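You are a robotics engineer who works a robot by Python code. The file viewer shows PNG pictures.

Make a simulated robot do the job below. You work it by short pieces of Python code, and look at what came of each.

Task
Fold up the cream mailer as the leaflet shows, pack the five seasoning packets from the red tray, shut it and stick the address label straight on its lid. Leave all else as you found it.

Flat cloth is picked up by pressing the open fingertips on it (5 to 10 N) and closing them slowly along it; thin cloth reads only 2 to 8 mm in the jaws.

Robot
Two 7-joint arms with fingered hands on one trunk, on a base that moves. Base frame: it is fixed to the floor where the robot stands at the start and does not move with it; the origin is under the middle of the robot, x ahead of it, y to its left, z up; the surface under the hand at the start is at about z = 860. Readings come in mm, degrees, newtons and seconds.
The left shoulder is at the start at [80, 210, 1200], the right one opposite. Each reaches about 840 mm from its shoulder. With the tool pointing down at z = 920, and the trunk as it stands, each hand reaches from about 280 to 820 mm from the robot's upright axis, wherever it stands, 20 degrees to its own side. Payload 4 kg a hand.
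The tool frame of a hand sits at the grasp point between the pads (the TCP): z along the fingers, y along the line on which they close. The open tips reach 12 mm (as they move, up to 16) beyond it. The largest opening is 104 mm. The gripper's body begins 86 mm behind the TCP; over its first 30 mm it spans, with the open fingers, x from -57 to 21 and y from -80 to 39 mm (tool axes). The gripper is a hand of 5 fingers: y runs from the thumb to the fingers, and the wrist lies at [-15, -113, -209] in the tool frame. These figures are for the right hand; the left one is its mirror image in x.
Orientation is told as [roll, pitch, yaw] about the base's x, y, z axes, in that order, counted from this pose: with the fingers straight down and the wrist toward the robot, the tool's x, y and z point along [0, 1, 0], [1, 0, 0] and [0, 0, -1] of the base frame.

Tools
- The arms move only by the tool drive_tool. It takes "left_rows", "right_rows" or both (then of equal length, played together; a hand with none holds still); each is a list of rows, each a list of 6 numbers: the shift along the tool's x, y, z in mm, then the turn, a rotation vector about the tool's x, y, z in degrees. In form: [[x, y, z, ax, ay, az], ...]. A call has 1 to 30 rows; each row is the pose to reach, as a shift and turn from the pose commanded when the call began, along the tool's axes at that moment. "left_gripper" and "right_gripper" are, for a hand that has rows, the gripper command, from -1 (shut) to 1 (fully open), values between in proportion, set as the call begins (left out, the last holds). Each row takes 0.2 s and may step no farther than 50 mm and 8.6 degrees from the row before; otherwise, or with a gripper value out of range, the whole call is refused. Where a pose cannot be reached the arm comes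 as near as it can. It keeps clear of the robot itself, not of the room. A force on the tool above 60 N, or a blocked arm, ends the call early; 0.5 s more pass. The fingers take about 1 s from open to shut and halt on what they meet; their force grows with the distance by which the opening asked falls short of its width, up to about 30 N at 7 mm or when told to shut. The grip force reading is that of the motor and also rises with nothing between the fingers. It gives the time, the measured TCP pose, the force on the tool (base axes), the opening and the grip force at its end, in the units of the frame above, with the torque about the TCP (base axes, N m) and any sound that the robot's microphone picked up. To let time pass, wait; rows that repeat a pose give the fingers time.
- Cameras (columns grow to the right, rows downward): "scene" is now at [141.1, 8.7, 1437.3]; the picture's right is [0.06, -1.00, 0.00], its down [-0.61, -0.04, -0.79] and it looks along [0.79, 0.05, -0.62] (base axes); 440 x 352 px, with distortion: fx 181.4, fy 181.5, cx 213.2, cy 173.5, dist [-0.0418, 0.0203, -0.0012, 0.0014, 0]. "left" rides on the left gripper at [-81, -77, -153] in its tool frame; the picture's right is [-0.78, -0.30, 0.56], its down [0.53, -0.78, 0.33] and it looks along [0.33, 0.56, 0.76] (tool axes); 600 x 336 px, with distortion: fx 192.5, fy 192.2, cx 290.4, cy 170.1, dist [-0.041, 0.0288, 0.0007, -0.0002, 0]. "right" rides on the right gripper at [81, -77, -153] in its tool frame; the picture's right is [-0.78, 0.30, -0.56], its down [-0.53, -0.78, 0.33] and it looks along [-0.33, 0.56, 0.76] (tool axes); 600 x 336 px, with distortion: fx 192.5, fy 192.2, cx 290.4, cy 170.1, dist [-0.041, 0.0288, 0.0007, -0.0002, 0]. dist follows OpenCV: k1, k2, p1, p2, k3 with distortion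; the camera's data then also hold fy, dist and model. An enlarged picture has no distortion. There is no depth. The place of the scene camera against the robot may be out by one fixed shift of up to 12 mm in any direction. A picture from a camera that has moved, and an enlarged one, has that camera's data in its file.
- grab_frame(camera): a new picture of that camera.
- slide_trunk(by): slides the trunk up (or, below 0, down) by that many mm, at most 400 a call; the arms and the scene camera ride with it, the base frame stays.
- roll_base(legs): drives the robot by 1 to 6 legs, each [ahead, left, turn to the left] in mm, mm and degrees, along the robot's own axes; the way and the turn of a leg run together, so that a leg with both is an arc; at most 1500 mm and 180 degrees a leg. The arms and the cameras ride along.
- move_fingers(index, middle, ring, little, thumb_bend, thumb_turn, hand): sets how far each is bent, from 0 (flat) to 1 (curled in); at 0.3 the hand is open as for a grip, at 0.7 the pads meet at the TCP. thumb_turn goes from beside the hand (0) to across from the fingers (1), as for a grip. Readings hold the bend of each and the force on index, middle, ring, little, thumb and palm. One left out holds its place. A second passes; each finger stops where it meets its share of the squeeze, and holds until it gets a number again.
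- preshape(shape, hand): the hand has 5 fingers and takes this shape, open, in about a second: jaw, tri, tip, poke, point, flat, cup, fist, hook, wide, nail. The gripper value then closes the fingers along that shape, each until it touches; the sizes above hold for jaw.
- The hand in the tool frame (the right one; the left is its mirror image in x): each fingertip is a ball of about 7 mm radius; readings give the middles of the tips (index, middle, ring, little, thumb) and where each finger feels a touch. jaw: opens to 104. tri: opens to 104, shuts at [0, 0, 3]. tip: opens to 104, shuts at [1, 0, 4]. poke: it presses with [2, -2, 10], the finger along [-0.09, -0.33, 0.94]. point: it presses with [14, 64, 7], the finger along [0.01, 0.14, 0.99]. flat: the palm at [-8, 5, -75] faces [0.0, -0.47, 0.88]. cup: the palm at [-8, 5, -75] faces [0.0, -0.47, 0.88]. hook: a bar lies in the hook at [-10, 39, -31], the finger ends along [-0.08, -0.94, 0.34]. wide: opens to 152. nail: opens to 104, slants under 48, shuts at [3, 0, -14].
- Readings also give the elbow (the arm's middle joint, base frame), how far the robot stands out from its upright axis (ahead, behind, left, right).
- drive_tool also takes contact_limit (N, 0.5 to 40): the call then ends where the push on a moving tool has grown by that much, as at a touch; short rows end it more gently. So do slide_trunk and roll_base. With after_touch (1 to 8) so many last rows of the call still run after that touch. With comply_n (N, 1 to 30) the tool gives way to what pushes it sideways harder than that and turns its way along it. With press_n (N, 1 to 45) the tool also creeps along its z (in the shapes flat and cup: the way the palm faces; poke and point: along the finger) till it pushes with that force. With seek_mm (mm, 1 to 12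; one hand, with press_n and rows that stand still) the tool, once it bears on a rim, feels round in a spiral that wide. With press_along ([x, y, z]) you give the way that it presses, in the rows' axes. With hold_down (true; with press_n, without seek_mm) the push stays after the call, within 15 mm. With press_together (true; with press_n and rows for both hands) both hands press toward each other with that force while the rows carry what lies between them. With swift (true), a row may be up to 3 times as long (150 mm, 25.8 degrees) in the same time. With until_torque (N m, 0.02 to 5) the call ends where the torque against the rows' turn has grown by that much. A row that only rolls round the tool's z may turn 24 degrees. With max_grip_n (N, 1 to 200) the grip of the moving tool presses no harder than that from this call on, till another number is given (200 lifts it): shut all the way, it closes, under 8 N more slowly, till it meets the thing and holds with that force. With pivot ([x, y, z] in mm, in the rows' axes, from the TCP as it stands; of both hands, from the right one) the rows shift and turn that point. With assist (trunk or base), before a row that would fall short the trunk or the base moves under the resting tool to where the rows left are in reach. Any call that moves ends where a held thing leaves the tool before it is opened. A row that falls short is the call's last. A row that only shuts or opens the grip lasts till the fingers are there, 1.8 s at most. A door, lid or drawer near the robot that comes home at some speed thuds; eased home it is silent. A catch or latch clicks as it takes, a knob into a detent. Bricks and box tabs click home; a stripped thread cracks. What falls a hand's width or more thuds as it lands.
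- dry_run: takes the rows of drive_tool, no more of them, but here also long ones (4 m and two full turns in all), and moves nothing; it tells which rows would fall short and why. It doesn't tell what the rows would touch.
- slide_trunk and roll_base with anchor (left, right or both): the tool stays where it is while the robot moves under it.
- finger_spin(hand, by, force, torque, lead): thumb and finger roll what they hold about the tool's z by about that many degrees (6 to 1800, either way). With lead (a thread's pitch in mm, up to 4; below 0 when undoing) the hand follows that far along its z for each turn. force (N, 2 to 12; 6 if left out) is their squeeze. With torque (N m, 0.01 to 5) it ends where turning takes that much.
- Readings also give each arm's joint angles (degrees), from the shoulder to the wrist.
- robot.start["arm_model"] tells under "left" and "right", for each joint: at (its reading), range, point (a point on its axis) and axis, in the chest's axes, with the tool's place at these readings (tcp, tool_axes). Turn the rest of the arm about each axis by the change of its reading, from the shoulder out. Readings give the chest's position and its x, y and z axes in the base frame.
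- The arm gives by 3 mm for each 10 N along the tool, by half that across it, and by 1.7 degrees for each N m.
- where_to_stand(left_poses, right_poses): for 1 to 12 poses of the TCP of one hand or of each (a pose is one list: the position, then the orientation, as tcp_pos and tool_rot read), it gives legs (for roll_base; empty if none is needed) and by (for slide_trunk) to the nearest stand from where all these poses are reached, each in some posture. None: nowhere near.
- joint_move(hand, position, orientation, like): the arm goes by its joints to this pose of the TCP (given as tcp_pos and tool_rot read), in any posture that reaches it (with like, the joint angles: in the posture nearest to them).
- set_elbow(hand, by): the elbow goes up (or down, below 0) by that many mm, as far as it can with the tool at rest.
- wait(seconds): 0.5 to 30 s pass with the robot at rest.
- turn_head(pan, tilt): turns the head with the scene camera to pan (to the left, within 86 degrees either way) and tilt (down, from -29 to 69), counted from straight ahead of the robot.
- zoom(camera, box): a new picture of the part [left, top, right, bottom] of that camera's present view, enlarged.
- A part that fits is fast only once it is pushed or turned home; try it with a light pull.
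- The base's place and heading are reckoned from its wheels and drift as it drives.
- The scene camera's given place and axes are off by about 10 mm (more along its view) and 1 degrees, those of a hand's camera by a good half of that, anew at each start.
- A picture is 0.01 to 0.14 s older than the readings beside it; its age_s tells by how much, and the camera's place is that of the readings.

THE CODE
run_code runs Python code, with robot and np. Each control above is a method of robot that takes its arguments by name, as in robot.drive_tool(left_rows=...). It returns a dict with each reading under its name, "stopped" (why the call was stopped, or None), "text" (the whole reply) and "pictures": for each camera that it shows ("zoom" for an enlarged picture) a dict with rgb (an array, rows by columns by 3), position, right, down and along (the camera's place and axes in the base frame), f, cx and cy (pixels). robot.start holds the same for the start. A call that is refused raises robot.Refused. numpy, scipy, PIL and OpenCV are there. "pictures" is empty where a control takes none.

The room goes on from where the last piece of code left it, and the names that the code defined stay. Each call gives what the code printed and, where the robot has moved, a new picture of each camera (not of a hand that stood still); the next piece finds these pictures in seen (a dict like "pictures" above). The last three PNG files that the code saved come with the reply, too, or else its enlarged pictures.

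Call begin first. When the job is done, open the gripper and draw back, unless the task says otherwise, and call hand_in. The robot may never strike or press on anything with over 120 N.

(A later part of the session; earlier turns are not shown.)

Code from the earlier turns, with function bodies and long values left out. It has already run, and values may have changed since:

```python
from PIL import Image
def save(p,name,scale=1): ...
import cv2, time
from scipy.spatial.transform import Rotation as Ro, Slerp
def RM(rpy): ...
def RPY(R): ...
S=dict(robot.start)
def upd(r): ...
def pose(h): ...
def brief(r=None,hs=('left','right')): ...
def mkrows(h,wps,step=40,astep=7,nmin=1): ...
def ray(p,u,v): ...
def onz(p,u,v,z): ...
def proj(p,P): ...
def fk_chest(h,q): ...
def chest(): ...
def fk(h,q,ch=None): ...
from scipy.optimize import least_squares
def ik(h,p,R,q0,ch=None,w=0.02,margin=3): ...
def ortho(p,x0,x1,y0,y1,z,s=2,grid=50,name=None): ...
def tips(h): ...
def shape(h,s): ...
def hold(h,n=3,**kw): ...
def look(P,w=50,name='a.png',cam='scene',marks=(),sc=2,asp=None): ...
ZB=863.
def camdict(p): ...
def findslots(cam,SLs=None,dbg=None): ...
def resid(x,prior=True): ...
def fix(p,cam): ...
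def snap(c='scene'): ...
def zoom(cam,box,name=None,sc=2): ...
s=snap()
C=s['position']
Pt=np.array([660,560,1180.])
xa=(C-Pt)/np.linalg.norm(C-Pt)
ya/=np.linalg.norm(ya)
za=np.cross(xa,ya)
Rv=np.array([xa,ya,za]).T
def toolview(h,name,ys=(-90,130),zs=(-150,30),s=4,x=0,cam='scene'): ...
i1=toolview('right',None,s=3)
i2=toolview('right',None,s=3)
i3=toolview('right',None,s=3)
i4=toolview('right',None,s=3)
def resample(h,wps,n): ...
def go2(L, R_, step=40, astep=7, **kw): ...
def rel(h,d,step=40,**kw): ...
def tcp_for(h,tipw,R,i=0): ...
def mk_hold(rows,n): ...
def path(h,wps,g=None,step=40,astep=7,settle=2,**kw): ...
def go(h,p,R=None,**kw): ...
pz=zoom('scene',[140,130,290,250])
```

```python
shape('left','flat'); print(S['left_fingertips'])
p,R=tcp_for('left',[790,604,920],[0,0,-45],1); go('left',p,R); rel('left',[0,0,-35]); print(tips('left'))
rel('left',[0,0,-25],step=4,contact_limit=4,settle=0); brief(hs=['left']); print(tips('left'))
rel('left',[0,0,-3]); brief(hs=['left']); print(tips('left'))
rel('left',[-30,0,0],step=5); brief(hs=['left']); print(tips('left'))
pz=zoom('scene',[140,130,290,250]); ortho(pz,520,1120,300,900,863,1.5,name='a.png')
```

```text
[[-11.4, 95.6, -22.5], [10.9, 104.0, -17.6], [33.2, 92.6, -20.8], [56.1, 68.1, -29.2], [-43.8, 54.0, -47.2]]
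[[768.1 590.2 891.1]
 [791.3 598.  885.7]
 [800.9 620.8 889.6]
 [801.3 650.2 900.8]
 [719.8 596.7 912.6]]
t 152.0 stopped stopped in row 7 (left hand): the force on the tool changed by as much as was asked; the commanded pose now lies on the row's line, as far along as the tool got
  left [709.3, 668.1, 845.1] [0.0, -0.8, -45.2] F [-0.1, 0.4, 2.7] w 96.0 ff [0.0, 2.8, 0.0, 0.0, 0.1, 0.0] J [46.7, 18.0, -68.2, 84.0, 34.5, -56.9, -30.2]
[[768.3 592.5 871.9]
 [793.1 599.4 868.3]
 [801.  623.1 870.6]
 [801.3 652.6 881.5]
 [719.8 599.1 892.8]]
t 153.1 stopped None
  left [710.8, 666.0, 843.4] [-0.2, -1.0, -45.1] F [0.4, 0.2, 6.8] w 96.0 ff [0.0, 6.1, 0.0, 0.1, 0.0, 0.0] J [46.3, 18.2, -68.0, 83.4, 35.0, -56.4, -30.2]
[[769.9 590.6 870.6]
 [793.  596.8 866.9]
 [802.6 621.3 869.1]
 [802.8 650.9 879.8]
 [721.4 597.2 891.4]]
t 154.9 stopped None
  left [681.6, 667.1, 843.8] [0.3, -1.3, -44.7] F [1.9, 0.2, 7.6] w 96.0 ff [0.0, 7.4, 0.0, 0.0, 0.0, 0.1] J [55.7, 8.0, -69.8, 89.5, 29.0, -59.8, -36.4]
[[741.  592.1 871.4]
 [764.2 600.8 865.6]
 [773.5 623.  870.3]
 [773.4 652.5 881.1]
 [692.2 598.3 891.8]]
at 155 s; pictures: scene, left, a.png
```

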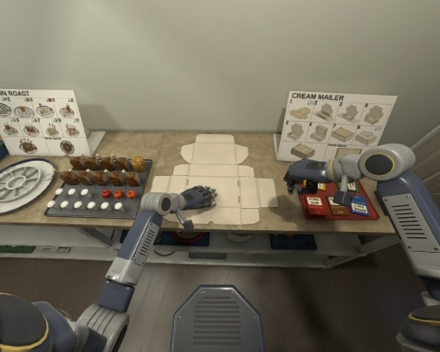

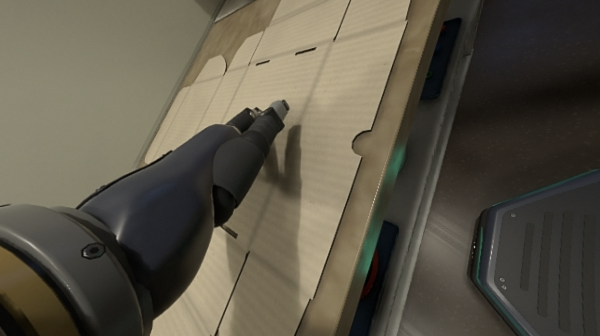

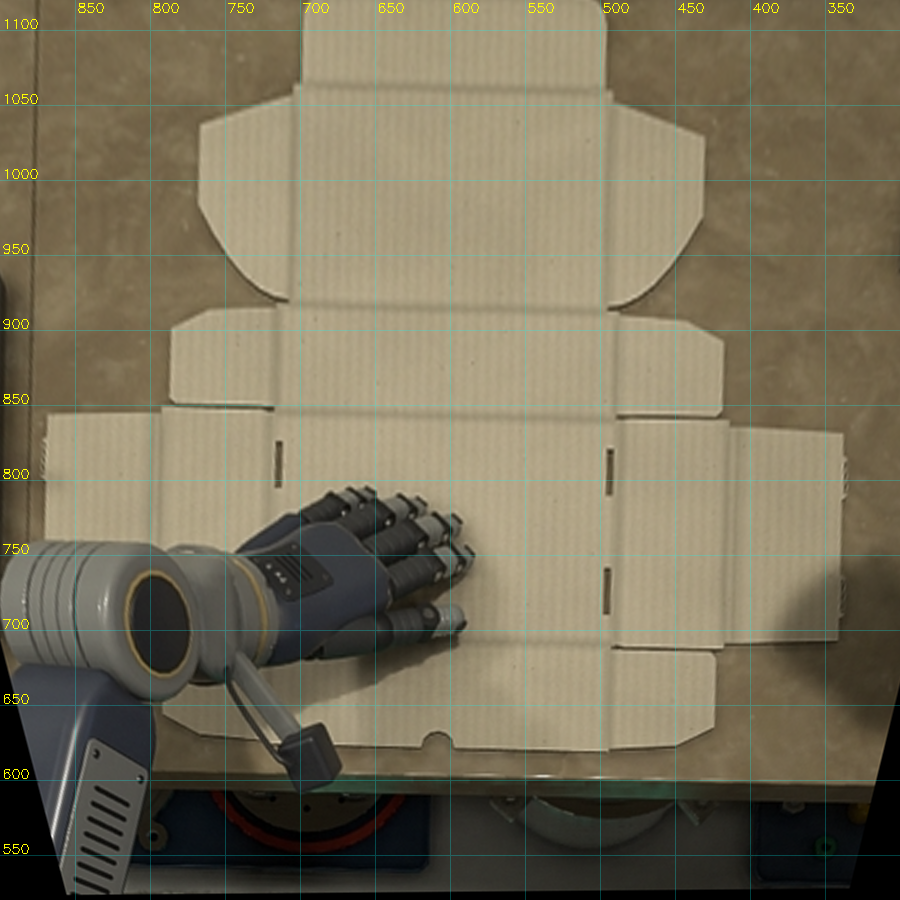

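```python
SLB=np.array([[39.4,110.3],[-39.4,110.3],[39.4,-110.3],[-39.4,-110.3]])
BOX=dict(c=np.array([768,604.]),a=-1.2)
def B(u,v,w=0):
    a=np.radians(BOX['a']); c=BOX['c']
    return np.array([c[0]+u*np.cos(a)-v*np.sin(a),c[1]+u*np.sin(a)+v*np.cos(a),ZB+w])
def toB(P):
    a=np.radians(BOX['a']); d=np.array(P,float)[...,:2]-BOX['c']
    return np.stack([d[...,0]*np.cos(a)+d[...,1]*np.sin(a),-d[...,0]*np.sin(a)+d[...,1]*np.cos(a),np.array(P)[...,2]-ZB],-1)
def locate(cam='scene',quiet=False):
    SLs=np.array([B(*q)[:2] for q in SLB]); o=findslots(cam,SLs)
    if not o: return
    js=[q[1] for q in o]; X=np.array([q[5][:2] for q in o])
    def f(z):
        BOX['c']=z[:2].copy(); BOX['a']=z[2]; return np.r_[(np.array([B(*SLB[j])[:2] for j in js])-X).ravel(),0.02*(z[2]-a0)]
    a0=BOX['a']; s=least_squares(f,np.r_[BOX['c'],BOX['a']]); e=f(s.x); print('BOX',BOX,'res',np.abs(e).max())
locate()
for i in range(3):
    rel('left',[-10,0,0],step=2.5,settle=0); print(S['left_wrist_force'],S['left_finger forces'],tips('left')[1]); locate()
save(np.zeros((8,8,3),np.uint8),'z.png')
```

```text
scene [(0, array([810.5, 714.2])), (2, array([805. , 493.5])), (3, array([725.7, 495.5]))]
BOX {'c': array([768.2, 604.8]), 'a': np.float64(-1.4749893563466063)} res 0.30351014853135894
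[2.7, -0.3, 7.4] [0.0, 6.9, 0.1, 0.1, 0.0, 0.1] [755.3 599.7 867.9]
scene [(0, array([806.2, 714.2])), (2, array([800.8, 493.5])), (3, array([721.7, 495.5]))]
BOX {'c': array([764. , 604.8]), 'a': np.float64(-1.4308947723907885)} res 0.17399510876737168
[1.9, 1.8, 6.1] [0.0, 7.2, 0.0, 0.0, 0.0, 0.1] [747.6 600.3 867.4]
scene [(0, array([803. , 714.2])), (2, array([797.3, 493.7])), (3, array([718.3, 495.7]))]
BOX {'c': array([760.7, 605. ]), 'a': np.float64(-1.4913760670124347)} res 0.1466254065649082
[2.1, 1.1, 8.7] [0.0, 7.6, 0.0, 0.0, 0.0, 0.1] [733.8 598.4 867.9]
scene [(0, array([798. , 714.2])), (2, array([792.5, 493.6])), (3, array([713.5, 495.6]))]
BOX {'c': array([755.8, 604.9]), 'a': np.float64(-1.4630118642103511)} res 0.15044434775143145
at 159 s; pictures: scene, left, z.png
```

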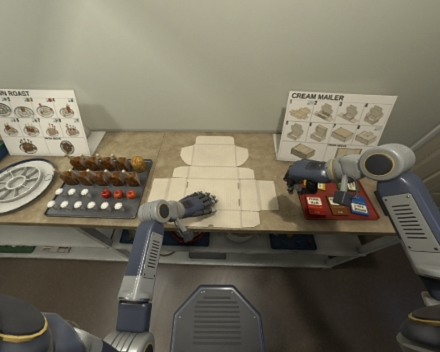

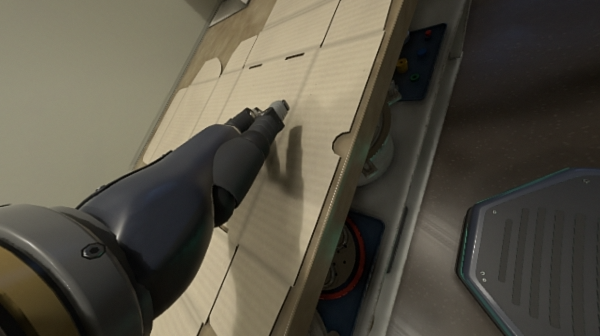

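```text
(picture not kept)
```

```python
rel('left',[0,0,20]); rel('left',[85,0,0]); rel('left',[0,0,-21],step=6); print(S['left_wrist_force'],tips('left')[1]); locate()
rel('left',[-80,0,0],step=5); print(S['left_wrist_force'],tips('left')[1]); locate()
rel('left',[0,0,30]); locate()
save(np.zeros((8,8,3),np.uint8),'z.png')
```

```text
[-0.8, 0.9, 6.4] [821.2 598.2 866.9]
scene [(2, array([791.3, 494. ])), (3, array([712.1, 496.2]))]
BOX {'c': array([754.8, 605.3]), 'a': np.float64(-1.6091853315773403)} res 0.19052557969291684
[2.5, -0.2, 6.4] [743.1 601.3 867.2]
scene [(0, array([767.6, 716.7])), (2, array([759.4, 496. ])), (3, array([681.5, 498.9]))]
BOX {'c': array([724.3, 607.7]), 'a': np.float64(-2.0206976811292234)} res 0.44756639598335823
scene [(2, array([757.2, 496.7])), (3, array([678.3, 499.7]))]
BOX {'c': array([721.9, 608.4]), 'a': np.float64(-2.1676473469915325)} res 0.11595559469697037
at 168 s; pictures: scene, left, z.png
```

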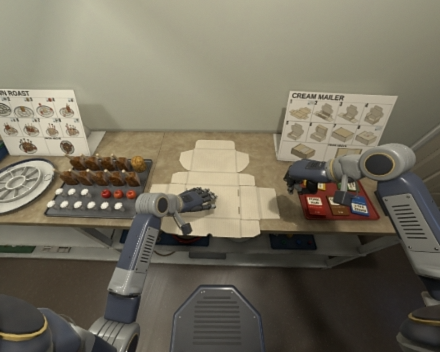

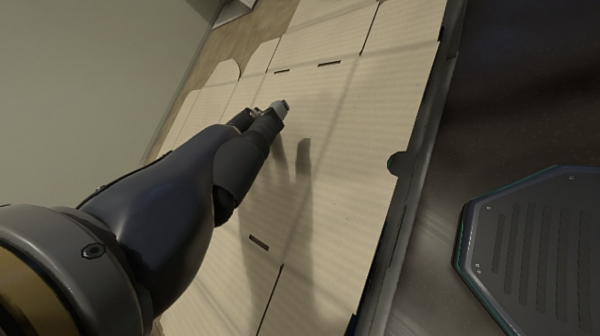

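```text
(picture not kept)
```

```python
rel('left',[0,0,40]); shape('left','poke')
def place(h,tipw,R,i=0,**kw):
    p,R=tcp_for(h,tipw,R,i); return go(h,p,R,**kw)
def press(h,n=12,i=0,maxd=25):
    rel(h,[0,0,-maxd],step=4,contact_limit=3,settle=0)
    r=hold(h,6,press_n=n,press_along=list(pose(h)[1].T@[0,0,-1.]),hold_down=True)
    print('press',h,toB(tips(h)[i]),S[h+'_wrist_force'],S[h+'_finger forces'],S.get('stopped'))
place('left',B(5,45,50),[0,0,-80]); place('left',B(5,45,18),[0,0,-80]); press('left',12)
go('right',[520,420,1000],[0,-10,15]); shape('right','flat')
p,R=tcp_for('right',B(-175,-30,-25),[0,-10,12],1)
print(robot.dry_run(right_rows=mkrows('right',[(p+[0,0,80],R),(p,R)]))['text'])
```

```text
press left [ 3.6 42.8  5.9] [0.1, -1.0, 10.9] [10.9, 0.1, 0.0, 0.0, 0.0, 0.1] None
every row is in reach
right fingertips at the last pose, as now bent (base frame): [[534.0, 604.0, 839.0], [548.0, 585.0, 838.0], [540.0, 562.0, 835.0], [520.0, 532.0, 843.0], [485.0, 628.0, 858.0]]
at 181 s; pictures: scene, right, left
```

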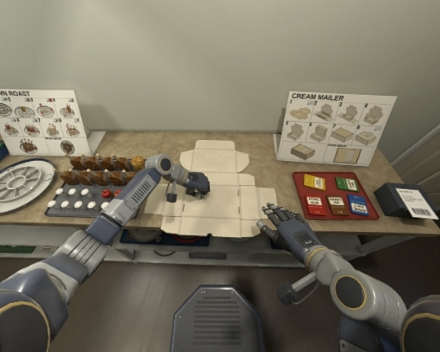

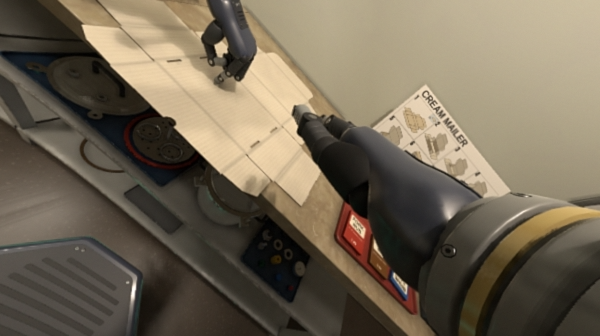

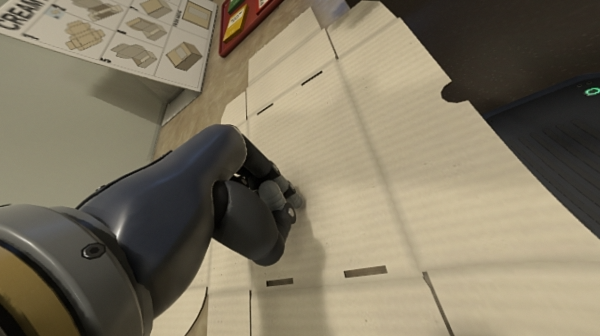

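```python
RF=RM([0,-10,12])
def tpath(h,pts,R,i=0,**kw):
    Rs=R if isinstance(R,list) and np.ndim(R[0])>0 else [R]*len(pts)
    return path(h,[tcp_for(h,q,r_,i) for q,r_ in zip(pts,Rs)],**kw)
tpath('right',[B(-178,-35,60),B(-178,-35,-25)],RF,1); tpath('right',[B(-136,-35,-25)],RF,1,step=10); print(toB(tips('right')))
def farc(th,r=58,off=10,v=-35):
    t=np.radians(th); return B(-75-r*np.cos(t)-off*np.sin(t),v,-1+r*np.sin(t)-off*np.cos(t))
for th in (0,15,30,45):
    tpath('right',[farc(th,60)],RF,1,step=5); print(th,toB(tips('right')[1]),S['right_mean force'],S['right_finger forces'],S['left_wrist_force'])
look(B(-60,0,30),60)
```

```text
[[-154.2  -17.6  -22. ]
 [-136.8  -36.   -23.5]
 [-143.2  -59.9  -22.1]
 [-159.2  -87.9  -12.4]
 [-202.8   -1.4   -5.9]]
0 [-138.2  -37.3  -13.8] [-1.52, -0.11, -1.59] [0.1, 2.4, 0.0, 0.0, 0.0, 0.0] [-1.3, 1.8, 12.1]
15 [-131.5  -32.5    6.9] [-2.41, -1.39, -3.07] [0.0, 3.8, 0.1, 0.0, 0.0, 0.0] [0.6, 0.7, 11.9]
30 [-132.6  -35.6   23.3] [-1.5, -0.48, -3.89] [0.1, 4.2, 0.1, 0.1, 0.0, 0.0] [0.2, 0.2, 11.7]
45 [-124.1  -36.4   30.4] [-3.04, -1.37, -3.5] [0.0, 4.5, 0.0, 0.0, 0.0, 0.0] [0.8, -1.1, 10.8]
at 192 s; pictures: scene, right, a.png
```

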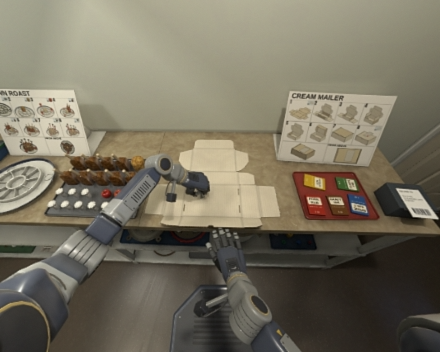

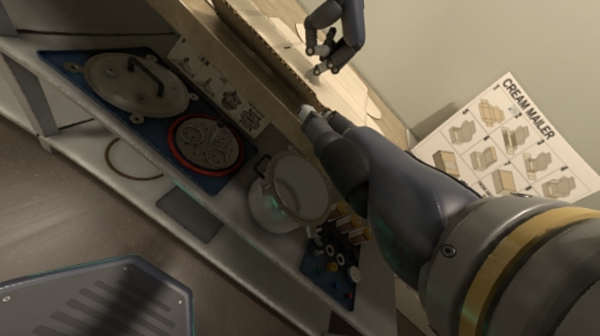

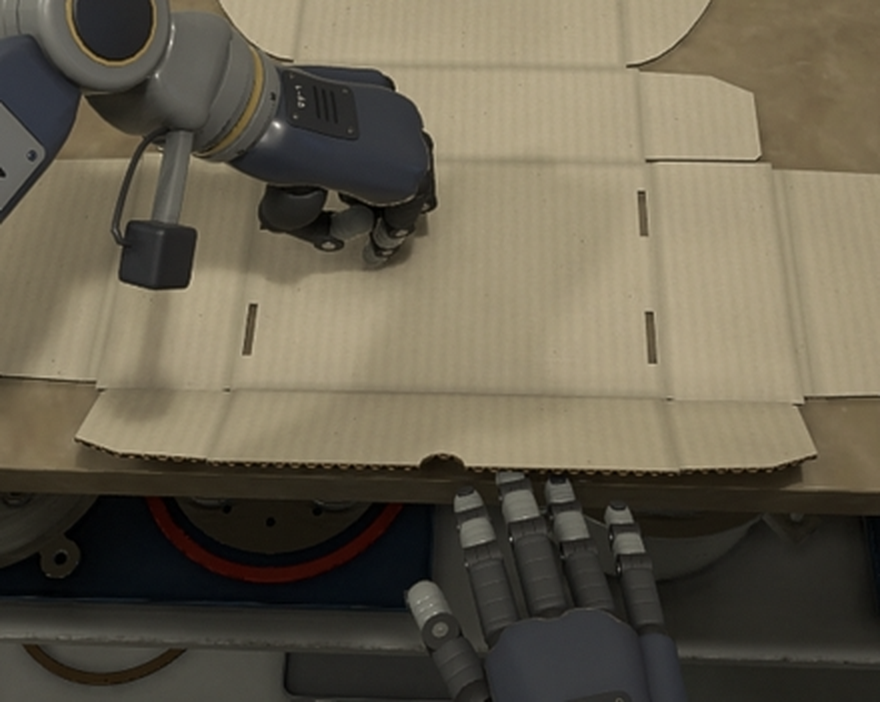

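```python
tpath('right',[farc(35,56,v=-35),farc(35,56,v=42)],RF,1,step=15)
for th in (50,70,90,110):
    tpath('right',[farc(th-10,57,v=42),farc(th,57,v=42)],RF,1,step=5); print(th,toB(tips('right')[1]),S['right_mean force'],S['right_finger forces'],S['left_wrist_force'])
look(B(-60,0,30),60,'a.png')
for th in (100,90,80,70,60):
    tpath('right',[farc(th,57,v=42)],RF,1,step=5); print(th,toB(tips('right')[1]),S['right_mean force'],S['right_finger forces'])
locate()
look(B(-60,0,30),60,'b.png')
```

```text
50 [-117.1   44.5   38.5] [-2.29, 0.57, -3.78] [0.0, 4.0, 0.0, 0.0, 0.1, 0.1] [1.0, 0.8, 12.7]
70 [-107.8   41.    45.8] [-3.73, 0.47, -2.72] [0.1, 4.8, 0.0, 0.0, 0.0, 0.0] [1.3, 0.6, 10.5]
90 [-83.8  41.2  56.5] [-3.57, -0.3, -4.43] [0.0, 6.3, 0.0, 0.1, 0.1, 0.0] [2.0, 0.7, 14.0]
110 [-58.5  41.6  73. ] [-1.27, -0.15, 6.6] [0.0, 7.7, 0.1, 0.0, 0.0, 0.1] [3.5, 1.2, 12.3]
100 [-72.9  42.3  72.8] [-2.07, -1.23, 19.18] [0.1, 16.6, 4.3, 0.0, 0.0, 0.0]
90 [-92.2  43.1  70.2] [-8.72, -4.5, 29.15] [0.1, 26.0, 8.2, 0.0, 0.0, 0.0]
80 [-117.5   37.5    5. ] [-3.44, 0.64, 7.68] [0.1, 8.1, 0.0, 0.0, 0.1, 0.0]
70 [-85.9  44.1  58.4] [-0.03, 0.0, 0.26] [0.0, 0.0, 0.0, 0.0, 0.0, 0.0]
60 [-111.4   40.    40.8] [0.26, -0.13, 0.28] [0.0, 0.0, 0.0, 0.0, 0.0, 0.0]
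scene [(1, array([704.9, 719.3])), (2, array([769.5, 494. ])), (3, array([690.6, 499.4]))]
BOX {'c': array([737.1, 606.7]), 'a': np.float64(-3.7040574572867233)} res 0.19211227323006597
at 212 s; pictures: scene, right, a.png, b.png
```

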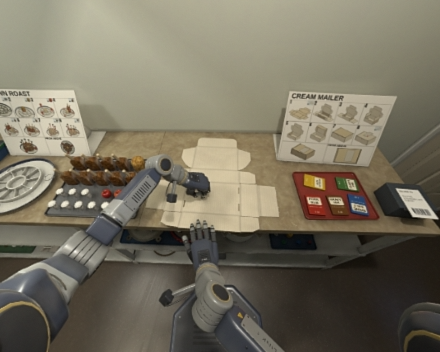

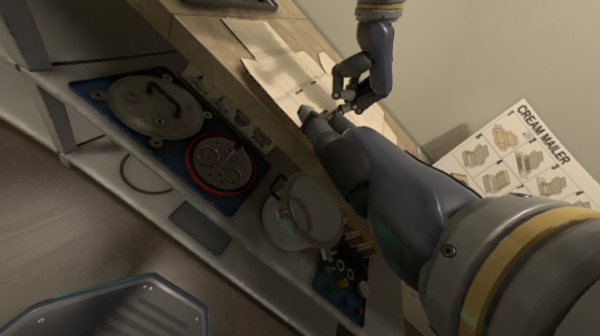

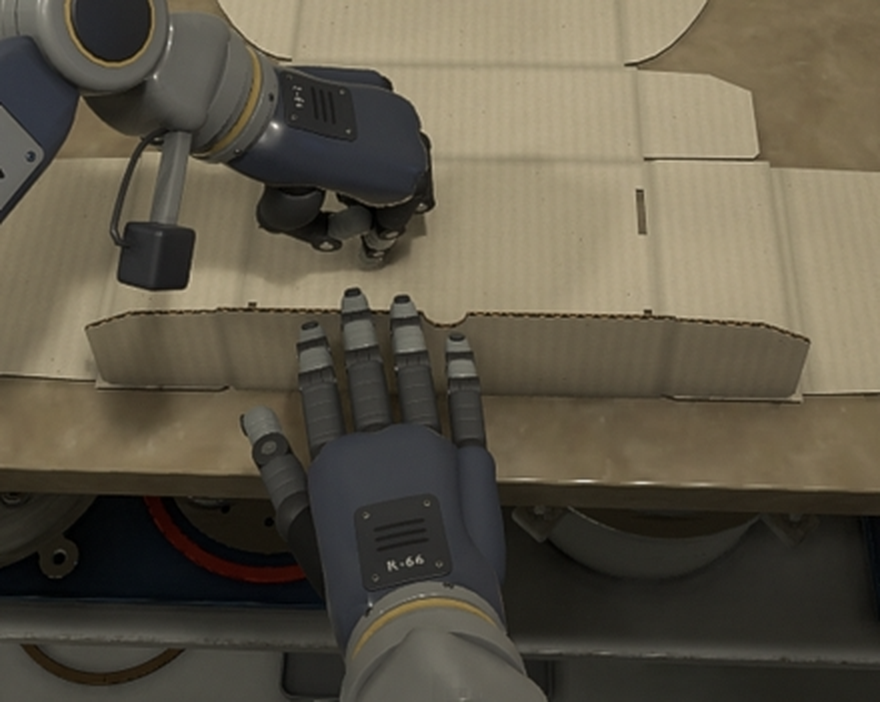

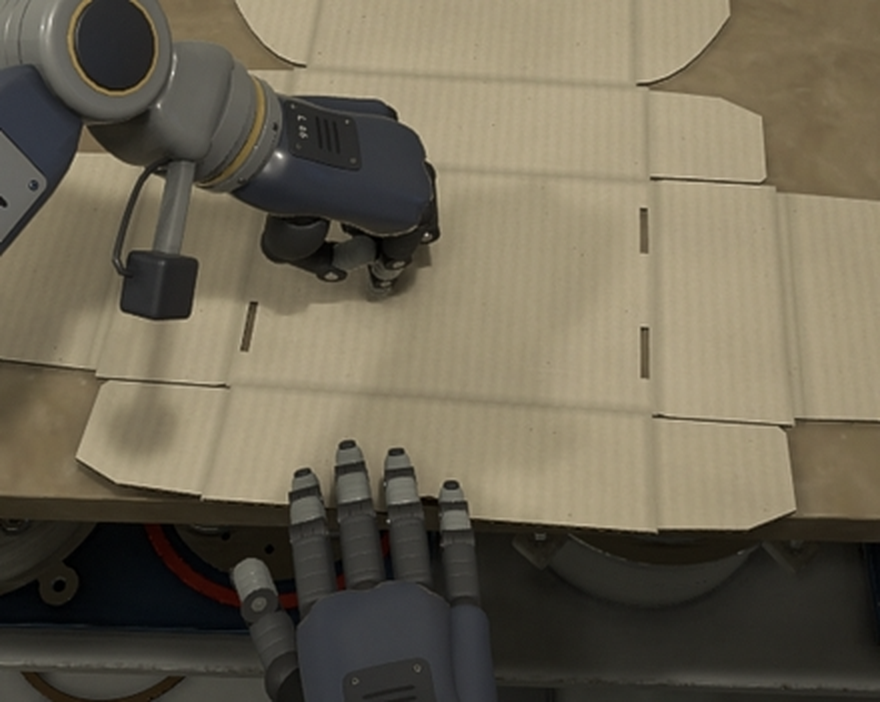

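```python
CMD={'left':None,'right':None}; TIP={}
def cpose(h): return CMD[h] if CMD[h] is not None else pose(h)
def _rows(st,segs):
    p0,Rr=st; return [[float(v) for v in list(Rr.T@(p-p0))+list(np.degrees(Ro.from_matrix(Rr.T@R).as_rotvec()))] for p,R in segs]
def _R(R,Rc): return Rc if R is None else (RM(R) if np.shape(R)==(3,) else np.array(R))
def move(W,step=40,astep=7,settle=2,g=None,**kw):
    # W: {hand:[(p,R),...]} equal lengths
    hs=list(W); st={h:cpose(h) for h in hs}; cur=dict(st); seq={h:[] for h in hs}
    for k in range(len(W[hs[0]])):
        n=1; tg={}
        for h in hs:
            p,R=W[h][k]; pc,Rc=cur[h]; p=pc if p is None else np.array(p,float); R=_R(R,Rc)
            rv=Ro.from_matrix(R@Rc.T).as_rotvec(); tg[h]=(p,R,rv)
            n=max(n,int(np.ceil(max(np.linalg.norm(p-pc)/step,np.degrees(np.linalg.norm(rv))/astep)-1e-6)))
        for h in hs:
            pc,Rc=cur[h]; p,R,rv=tg[h]
            seq[h]+=[(pc+(p-pc)*i/n,Ro.from_rotvec(rv*i/n).as_matrix()@Rc) for i in range(1,n+1)]; cur[h]=(p,R)
    for h in hs: seq[h]+=[seq[h][-1]]*settle
    N=len(seq[hs[0]]); k=0
    while k<N:
        a={}
        for h in hs:
            a[h+'_rows']=_rows(st[h],seq[h][k:k+30])
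            if g and h in g and k==0: a[h+'_gripper']=g[h]
        r=upd(robot.drive_tool(**a,**kw)); k+=30
        for h in hs: st[h]=seq[h][min(k,N)-1]
        if r['stopped']:
            for h in hs: CMD[h]=None
            if 'as much as was asked' not in r['stopped']: print('STOPPED',r['stopped'])
            return r
    for h in hs:
        CMD[h]=st[h]; pm,Rm=pose(h); e=pm-st[h][0]; ea=Ro.from_matrix(Rm@st[h][1].T).as_rotvec()
        if 'press_n' in kw or 'comply_n' in kw: CMD[h]=None
        elif np.linalg.norm(e)>8 or np.degrees(np.linalg.norm(ea))>3:
            print('OFF',h,e,np.degrees(ea),S[h+'_wrist_force'],[l for l in r['text'].split('\n') if 'short' in l or 'reach' in l])
            if np.linalg.norm(S[h+'_wrist_force'])<2.5: CMD[h]=None
        elif settle>=2 and np.linalg.norm(S.get(h+'_mean force',S[h+'_wrist_force']))<1.2:
            CMD[h]=(st[h][0]+.6*e,Ro.from_rotvec(.6*ea).as_matrix()@st[h][1])
    return r
def path(h,wps,g=None,**kw): return move({h:wps},g=None if g is None else {h:g},**kw)
def go(h,p,R=None,**kw): return path(h,[(p,R)],**kw)
def rel(h,d,**kw): return go(h,cpose(h)[0]+np.array(d,float),None,**kw)
def hold(h,n=3,g=None,**kw): return go(h,None,None,settle=n-1,g=g,**kw)
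def settip(h): TIP[h]=np.array(S[h+'_fingertips'])
def shape(h,s):
    r=upd(robot.preshape(shape=s,hand=h)); upd(robot.wait(seconds=.5)); settip(h); return r
def fingers(h,**kw):
    r=upd(robot.move_fingers(hand=h,**kw)); settip(h); return r
def tcp_for(h,tipw,R,i=0):
    R=_R(R,cpose(h)[1]); t=TIP[h][i] if np.ndim(i)==0 else np.array(i,float)
    return np.array(tipw,float)-R@t,R
def F(h): return np.array(S.get(h+'_mean force',S[h+'_wrist_force']))
_upd=upd
def upd(r):
    for h in('left','right'): S.pop(h+'_mean force',None)
    for k,v in r.items():
        if k!='pictures': S[k]=v
    return r
def st(h,i=0): print(h,'tip',toB(tips(h)[i]),'F',F(h),'ff',S[h+'_finger forces'])
settip('right'); TIP['left']=np.array([[-3.2,-0.8,3.8],[9.6,-3.1,-47.4],[25.6,-7.1,-55.6],[37.6,-7.6,-61.9],[-6.3,-2.5,-40.6]])
tpath('right',[B(-200,40,50),B(-200,40,0)],RF,1); st('right',1); brief()
look(B(-110,0,10),110,'a.png',cam='right'); look(B(-60,0,30),60,'b.png')
```

```text
right tip [-198.7   38.5    0.9] F [ 0.6  0.3 -0.4] ff [0.0, 0.0, 0.0, 0.1, 0.0, 0.0]
t 212.9 stopped None
  left [729.5, 650.5, 872.7] [0.3, -0.9, -79.8] F [-1.1, -3.2, 12.7] w 0.1 ff [11.5, 0.0, 0.0, 0.0, 0.0, 0.1] J [31.1, 37.9, -63.3, 68.1, 66.2, -67.5, -62.7]
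  right [441.0, 648.4, 826.3] [-0.1, -10.3, 11.8] F [0.2, 0.7, -1.0] w 95.9 ff [0.0, 0.0, 0.0, 0.1, 0.0, 0.0] J [-0.8, -33.7, -55.1, 93.4, -74.3, -48.7, 70.9]
at 213 s; pictures: scene, right, a.png, b.png
```

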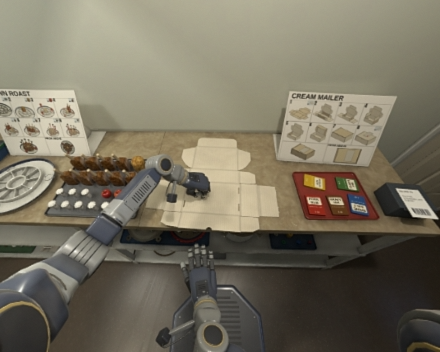

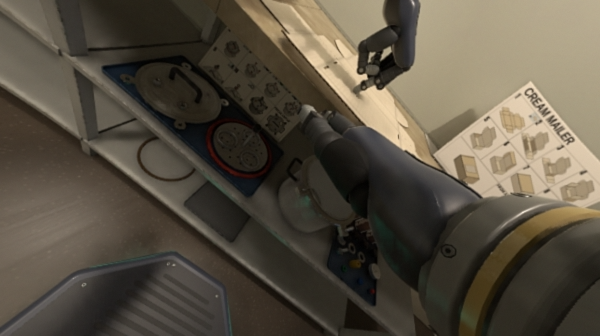

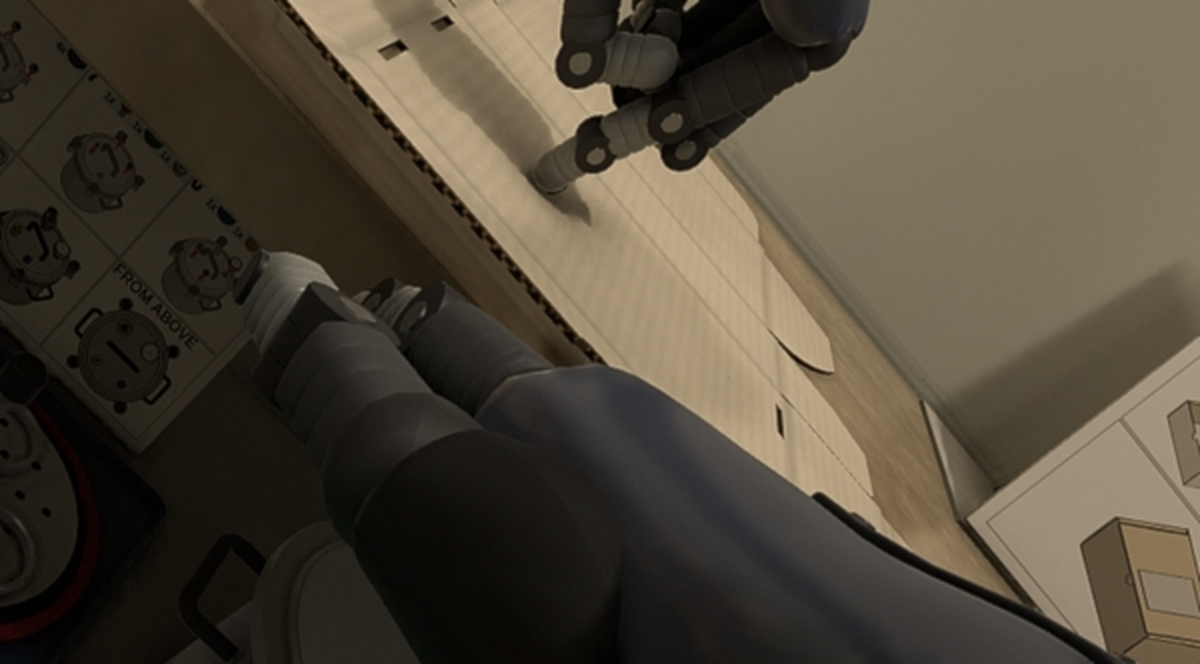

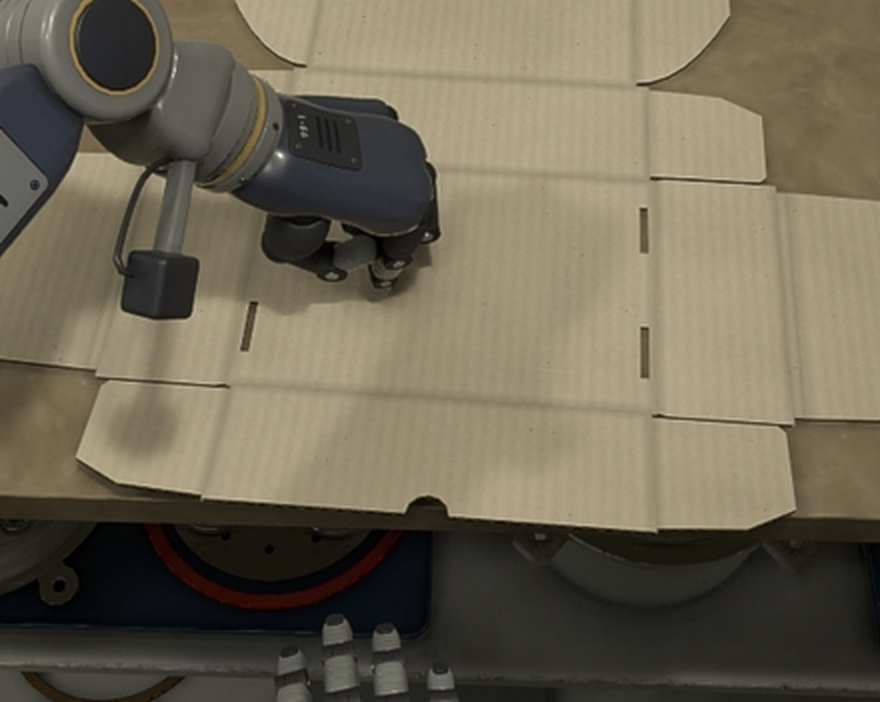

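```python
def press(h,n=12,i=0,maxd=25,rows=6):
    rel(h,[0,0,-maxd],step=4,contact_limit=3,settle=0)
    r=hold(h,rows,press_n=n,press_along=[float(v) for v in pose(h)[1].T@[0,0,-1.]],hold_down=True)
    print('press',h,toB(tips(h)[i]),F(h),S[h+'_finger forces'],S.get('stopped'))
def quiet(): save(np.zeros((8,8,3),np.uint8),'z.png')
go('right',[470,480,930],[0,-10,25])
rel('left',[0,0,25]); shape('left','flat') if False else None
go('left',[680,700,960],[0,0,-60]); shape('left','flat')
place('left',B(55,40,30),[0,0,-60],1); rel('left',[0,0,-35],step=4,contact_limit=4,settle=0); rel('left',[0,0,-4]); st('left',1)
rel('left',[-45,0,0],step=6); rel('left',[0,0,70]); shape('left','poke'); locate()
place('left',B(10,-28,50),[0,0,-80]); place('left',B(10,-28,18),[0,0,-80]); press('left',25,rows=8); locate(); quiet()
```

```text
left tip [55.2 40.2  4.1] F [0.1 0.4 5.6] ff [0.5, 4.3, 0.0, 0.0, 0.1, 0.0]
scene [(1, array([681.1, 716.9])), (2, array([754.6, 494.5])), (3, array([675.7, 496.6]))]
BOX {'c': array([717.8, 605.8]), 'a': np.float64(-1.3970104746974958)} res 0.11280316671167157
press left [  9.3 -27.4   6.6] [-0.1 -2.  21. ] [25.8, 0.0, 0.0, 0.0, 0.0, 0.1] None
scene [(0, array([760.5, 715.1])), (1, array([681.2, 717.1])), (2, array([754.8, 494.6])), (3, array([675.7, 496.7]))]
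BOX {'c': array([718. , 605.9]), 'a': np.float64(-1.4646946359272541)} res 0.2334098340481887
at 234 s; pictures: scene, right, left, z.png
```

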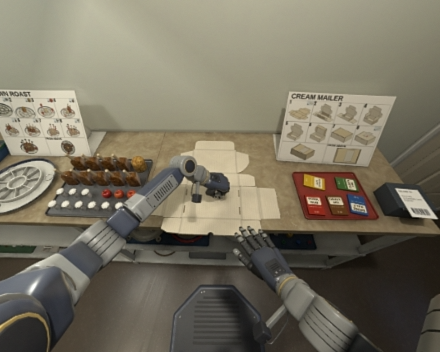

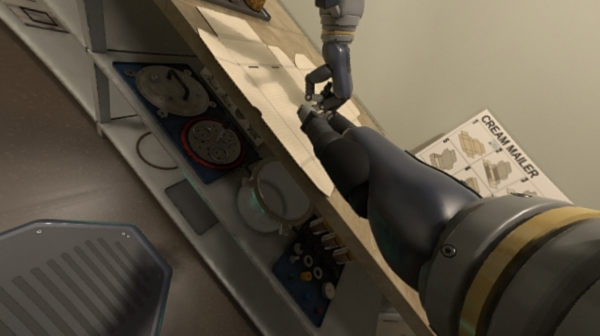

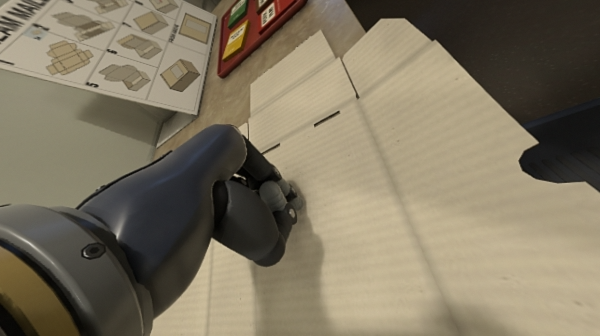

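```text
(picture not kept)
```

```python
RF=RM([0,-10,15])
tpath('right',[B(-180,-28,60),B(-180,-28,-25)],RF,1); tpath('right',[B(-135,-28,-25)],RF,1,step=15,settle=0)
tpath('right',[farc(t,r,v=-28) for t,r in[(0,60),(15,59),(30,56),(45,53),(60,50)]],RF,1,step=10); st('right',1)
tpath('right',[farc(t,50,v=-28) for t in(75,90,105)],RF,1,step=10); st('right',1); locate()
look(B(-60,0,30),60,'a.png')
for t in (100,95,90,85,80,70):
    tpath('right',[farc(t,50,v=-28)],RF,1,step=10); print(t,end=' '); st('right',1)
look(B(-60,0,30),60,'b.png')
```

```text
right tip [-110.1  -29.    35.6] F [-3.  -0.2 -1.8] ff [0.0, 1.3, 1.9, 0.0, 0.0, 0.0]
right tip [-73.8 -27.9  46.9] F [-3.9  0.2 -0.6] ff [0.0, 4.0, 0.0, 0.0, 0.0, 0.0]
scene [(0, array([760.7, 715. ])), (2, array([754.8, 494.5]))]
BOX {'c': array([718.4, 605.8]), 'a': np.float64(-1.5326217788781922)} res 0.005294677036602025
100 right tip [-75.7 -29.7  55.2] F [-2.9 -0.1 -0.5] ff [0.0, 3.1, 0.0, 0.0, 0.0, 0.1]
95 right tip [-79.4 -27.4  55.1] F [-2.2 -0.7  1.1] ff [0.0, 2.1, 0.0, 0.0, 0.0, 0.0]
90 right tip [-85.2 -28.6  49.7] F [-2.2  0.3  0.4] ff [0.0, 2.1, 0.0, 0.0, 0.1, 0.1]
85 right tip [-90.9 -30.   48.3] F [-1.4  0.1  0.4] ff [0.1, 1.9, 0.1, 0.1, 0.0, 0.0]
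80 right tip [-93.3 -28.3  45.1] F [-1.  -0.2  0. ] ff [0.1, 0.9, 0.0, 0.0, 0.1, 0.0]
70 right tip [-102.9  -28.1   43.8] F [ 0.1  0.2 -0.1] ff [0.0, 0.1, 0.0, 0.1, 0.0, 0.1]
at 251 s; pictures: scene, right, a.png, b.png
```

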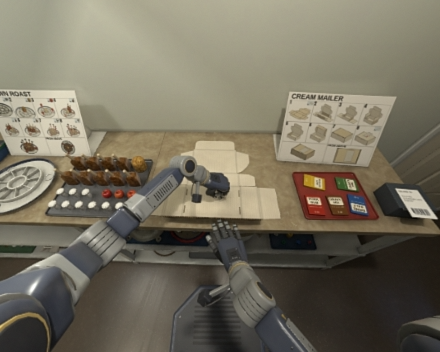

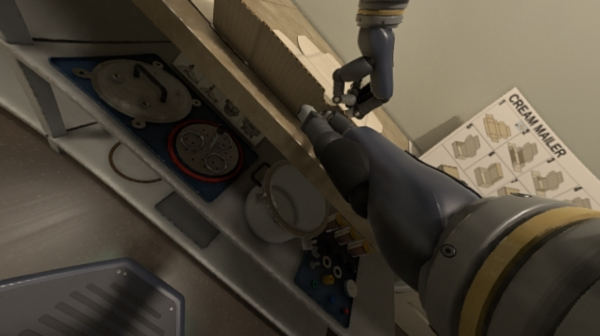

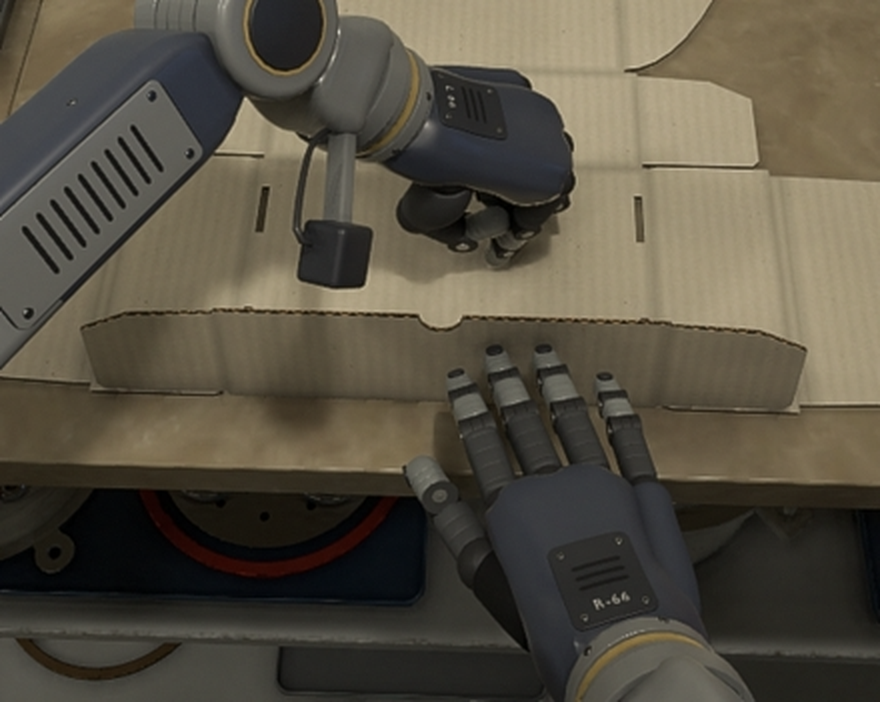

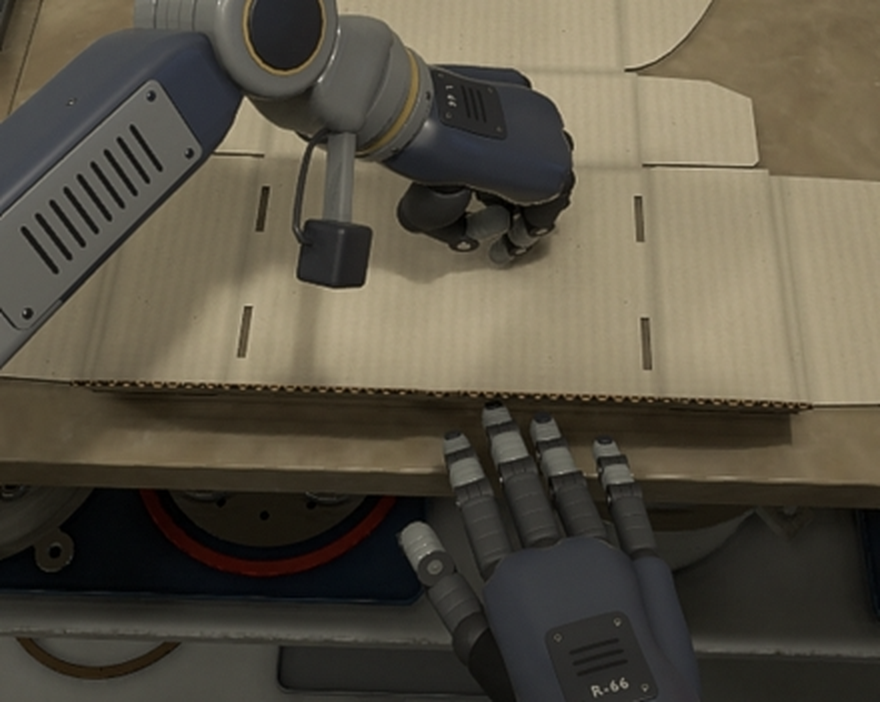

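```python
A=dict(front=72,back=0,lid=0,tuck=0,eFL=0,eFR=0,eBL=0,eBR=0,wL=0,wR=0,sL=0,sR=0,tL=0,tR=0,iL=0,iR=0)
def frames(A):
    # each panel: origin o, s axis (away from hinge), t axis (along hinge), n normal (inner face); box coords
    def child(par,s0,t0,dirn,ang):
        o,s,t,n=par; o2=o+s*s0+t*t0
        d,tt={'s':(s,t),'+t':(t,s),'-t':(-t,s),'-s':(-s,t)}[dirn]; a=np.radians(ang)
        return (o2,d*np.cos(a)+n*np.sin(a),tt,n*np.cos(a)-d*np.sin(a))
    Fm={'base':(np.array([0,0,-1.5]),np.array([1.,0,0]),np.array([0,1.,0]),np.array([0,0,1.]))}
    b=Fm['base']
    Fm['front']=child(b,-75,0,'-s',A['front']); Fm['back']=child(b,75,0,'s',A['back'])
    Fm['lid']=child(Fm['back'],71,0,'s',A['lid']); Fm['tuck']=child(Fm['lid'],147,0,'s',A['tuck'])
    for k,sg,d in(('L',1,'+t'),('R',-1,'-t')):
        Fm['eF'+k]=child(Fm['front'],0,sg*113,d,A['eF'+k]); Fm['eB'+k]=child(Fm['back'],0,sg*113,d,A['eB'+k])
        Fm['w'+k]=child(Fm['lid'],0,sg*105,d,A['w'+k]); Fm['s'+k]=child(b,0,sg*116,d,A['s'+k])
        Fm['t'+k]=child(Fm['s'+k],73,0,'s',A['t'+k]); Fm['i'+k]=child(Fm['t'+k],7,0,'s',A['i'+k])
    return Fm
def rect(l,w,l0=0): return [(l0,-w),(l,-w),(l,w),(l0,w)]
EAR=[(0,2),(67,2),(70,5),(70,52),(46,66),(0,69)]; WING=[(0,2),(15,6),(42,30),(63,65),(63,117),(0,140)]
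POLY=dict(base=rect(75,116,-75),front=rect(71,113),back=rect(71,113),lid=rect(147,106),tuck=[(0,-101),(50,-101),(62,-96),(67,-84),(67,84),(62,96),(50,101),(0,101)],eFL=EAR,eFR=EAR,eBL=EAR,eBR=EAR,wL=WING,wR=WING,sL=rect(73,76),sR=rect(73,76),tL=rect(7,72),tR=rect(7,72),iL=rect(69,70),iR=rect(69,70))
def PP(name,s,t,n=0,A_=None):
    o,sa,ta,na=frames({**A,**(A_ or {})})[name]; return B(*(o+sa*s+ta*t+na*n))
def wire(im,p,sc,A_=None,only=None):
    for k,pl in POLY.items():
        if only and k not in only: continue
        W=np.array([PP(k,s,t,0,A_) for s,t in pl])
        if np.any((W-p['position'])@p['along']<20): continue
        uv=(proj(p,W)+.5)*sc-.5; cv2.polylines(im,[np.int32(uv*16)],True,(255,0,0),1,cv2.LINE_AA,4)
def look(P,w=50,name='a.png',cam='scene',marks=(),sc=2,wf=False,gam=1):
    s=snap(cam); uv=proj(s,P)[0]; H,W=s['rgb'].shape[:2]; a=H/W; w=min(w,W/2)
    x0=min(max(uv[0]-w,0),W-2*w); y0=min(max(uv[1]-w*a,0),H-2*w*a)
    p=zoom(cam,[x0,y0,x0+2*w,y0+2*w*a]); p['sc']=sc
    im=np.array(Image.fromarray(p['rgb']).resize((int(p['rgb'].shape[1]*sc),int(p['rgb'].shape[0]*sc)),Image.LANCZOS))
    if gam!=1: im=(255*(im/255.)**gam).astype(np.uint8)
    if wf: wire(im,p,sc,only=None if wf is True else wf)
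    for m in marks:
        u=(proj(p,m)[0]+.5)*sc-.5; cv2.circle(im,(int(round(u[0])),int(round(u[1]))),3,(255,0,0),-1)
    save(im,name); LAST[name[0]]=p; return p
LAST={}
def fitang(key,obs,keys=None):
    # obs: list of (picname,panel,s,t,u,v) in saved-picture pixels
    keys=[key] if isinstance(key,str) else key
    def f(z):
        r=[]
        for pn,pan,s,t,u,v in obs:
            p=LAST[pn]; r+=list((proj(p,PP(pan,s,t,0,dict(zip(keys,z))))[0]+.5)*p['sc']-.5-[u,v])
        return r
    s=least_squares(f,[A[k] for k in keys]); A.update(dict(zip(keys,[round(float(v),1) for v in s.x]))); print({k:A[k] for k in keys},'res',np.array(f(s.x)))
upd(robot.wait(seconds=.5)); st('left'); print(S['left_fingertips'],S['left_bend'],S['left_tcp_pos'])
look(B(60,0,0),85,'a.png',wf=True,sc=2.5)
```

```text
left tip [  8.5 -27.3   7.1] F [ 0.2 -1.3 24.3] ff [23.8, 0.0, 0.0, 0.1, 0.1, 0.1]
[[-3.2, -2.5, 2.5], [9.4, -3.9, -46.9], [24.5, -7.4, -55.7], [37.3, -8.2, -61.6], [-6.3, -3.2, -41.2]] [0.72, 0.93, 0.95, 0.96, 1.0, 1.0] [729.7, 576.4, 872.7]
at 252 s; pictures: scene, a.png
```

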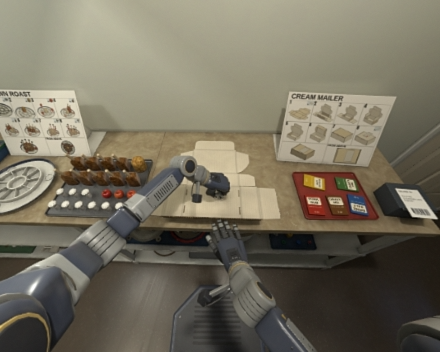

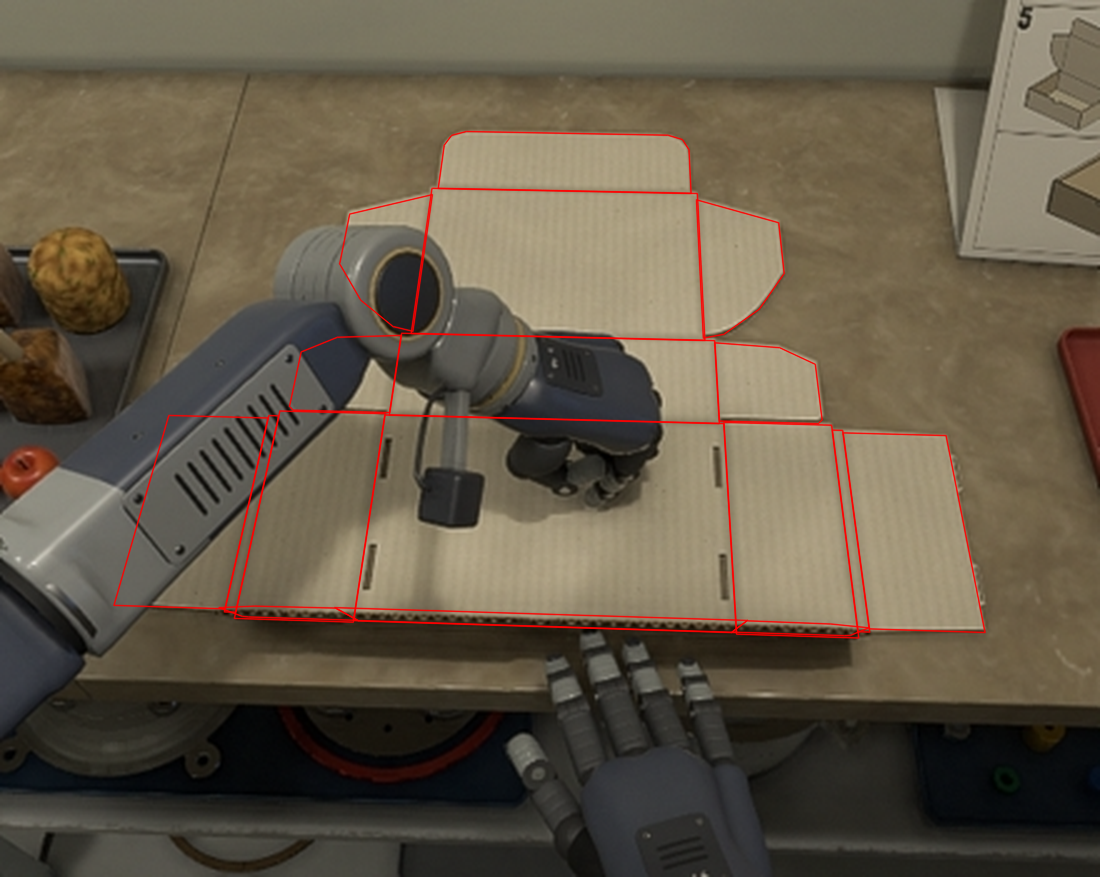

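```python
tpath('right',[farc(t,52,v=-28) for t in(85,100,112,124)],RF,1,step=10); st('right',1)
look(B(-40,0,30),60,'a.png')
tpath('right',[farc(t,52,v=-28) for t in(110,95,80,65)],RF,1,step=10); st('right',1)
A['front']=92; locate(); look(B(-40,0,30),60,'b.png',wf=['front','eFL','eFR'],sc=2.5)
```

```text
right tip [-55.2 -25.8  50.2] F [-4.   0.2  0.4] ff [0.1, 4.4, 0.1, 0.0, 0.1, 0.1]
right tip [-102.6  -28.2   41.4] F [ 0.3 -0.1  0.3] ff [0.0, 0.0, 0.1, 0.0, 0.0, 0.0]
scene [(0, array([760.6, 715.2])), (1, array([683.9, 717.2])), (2, array([754.8, 494.6])), (3, array([678.3, 496.6]))]
BOX {'c': array([719.4, 605.9]), 'a': np.float64(-1.4746355481799311)} res 1.1322887266742327
at 257 s; pictures: scene, a.png, b.png
```

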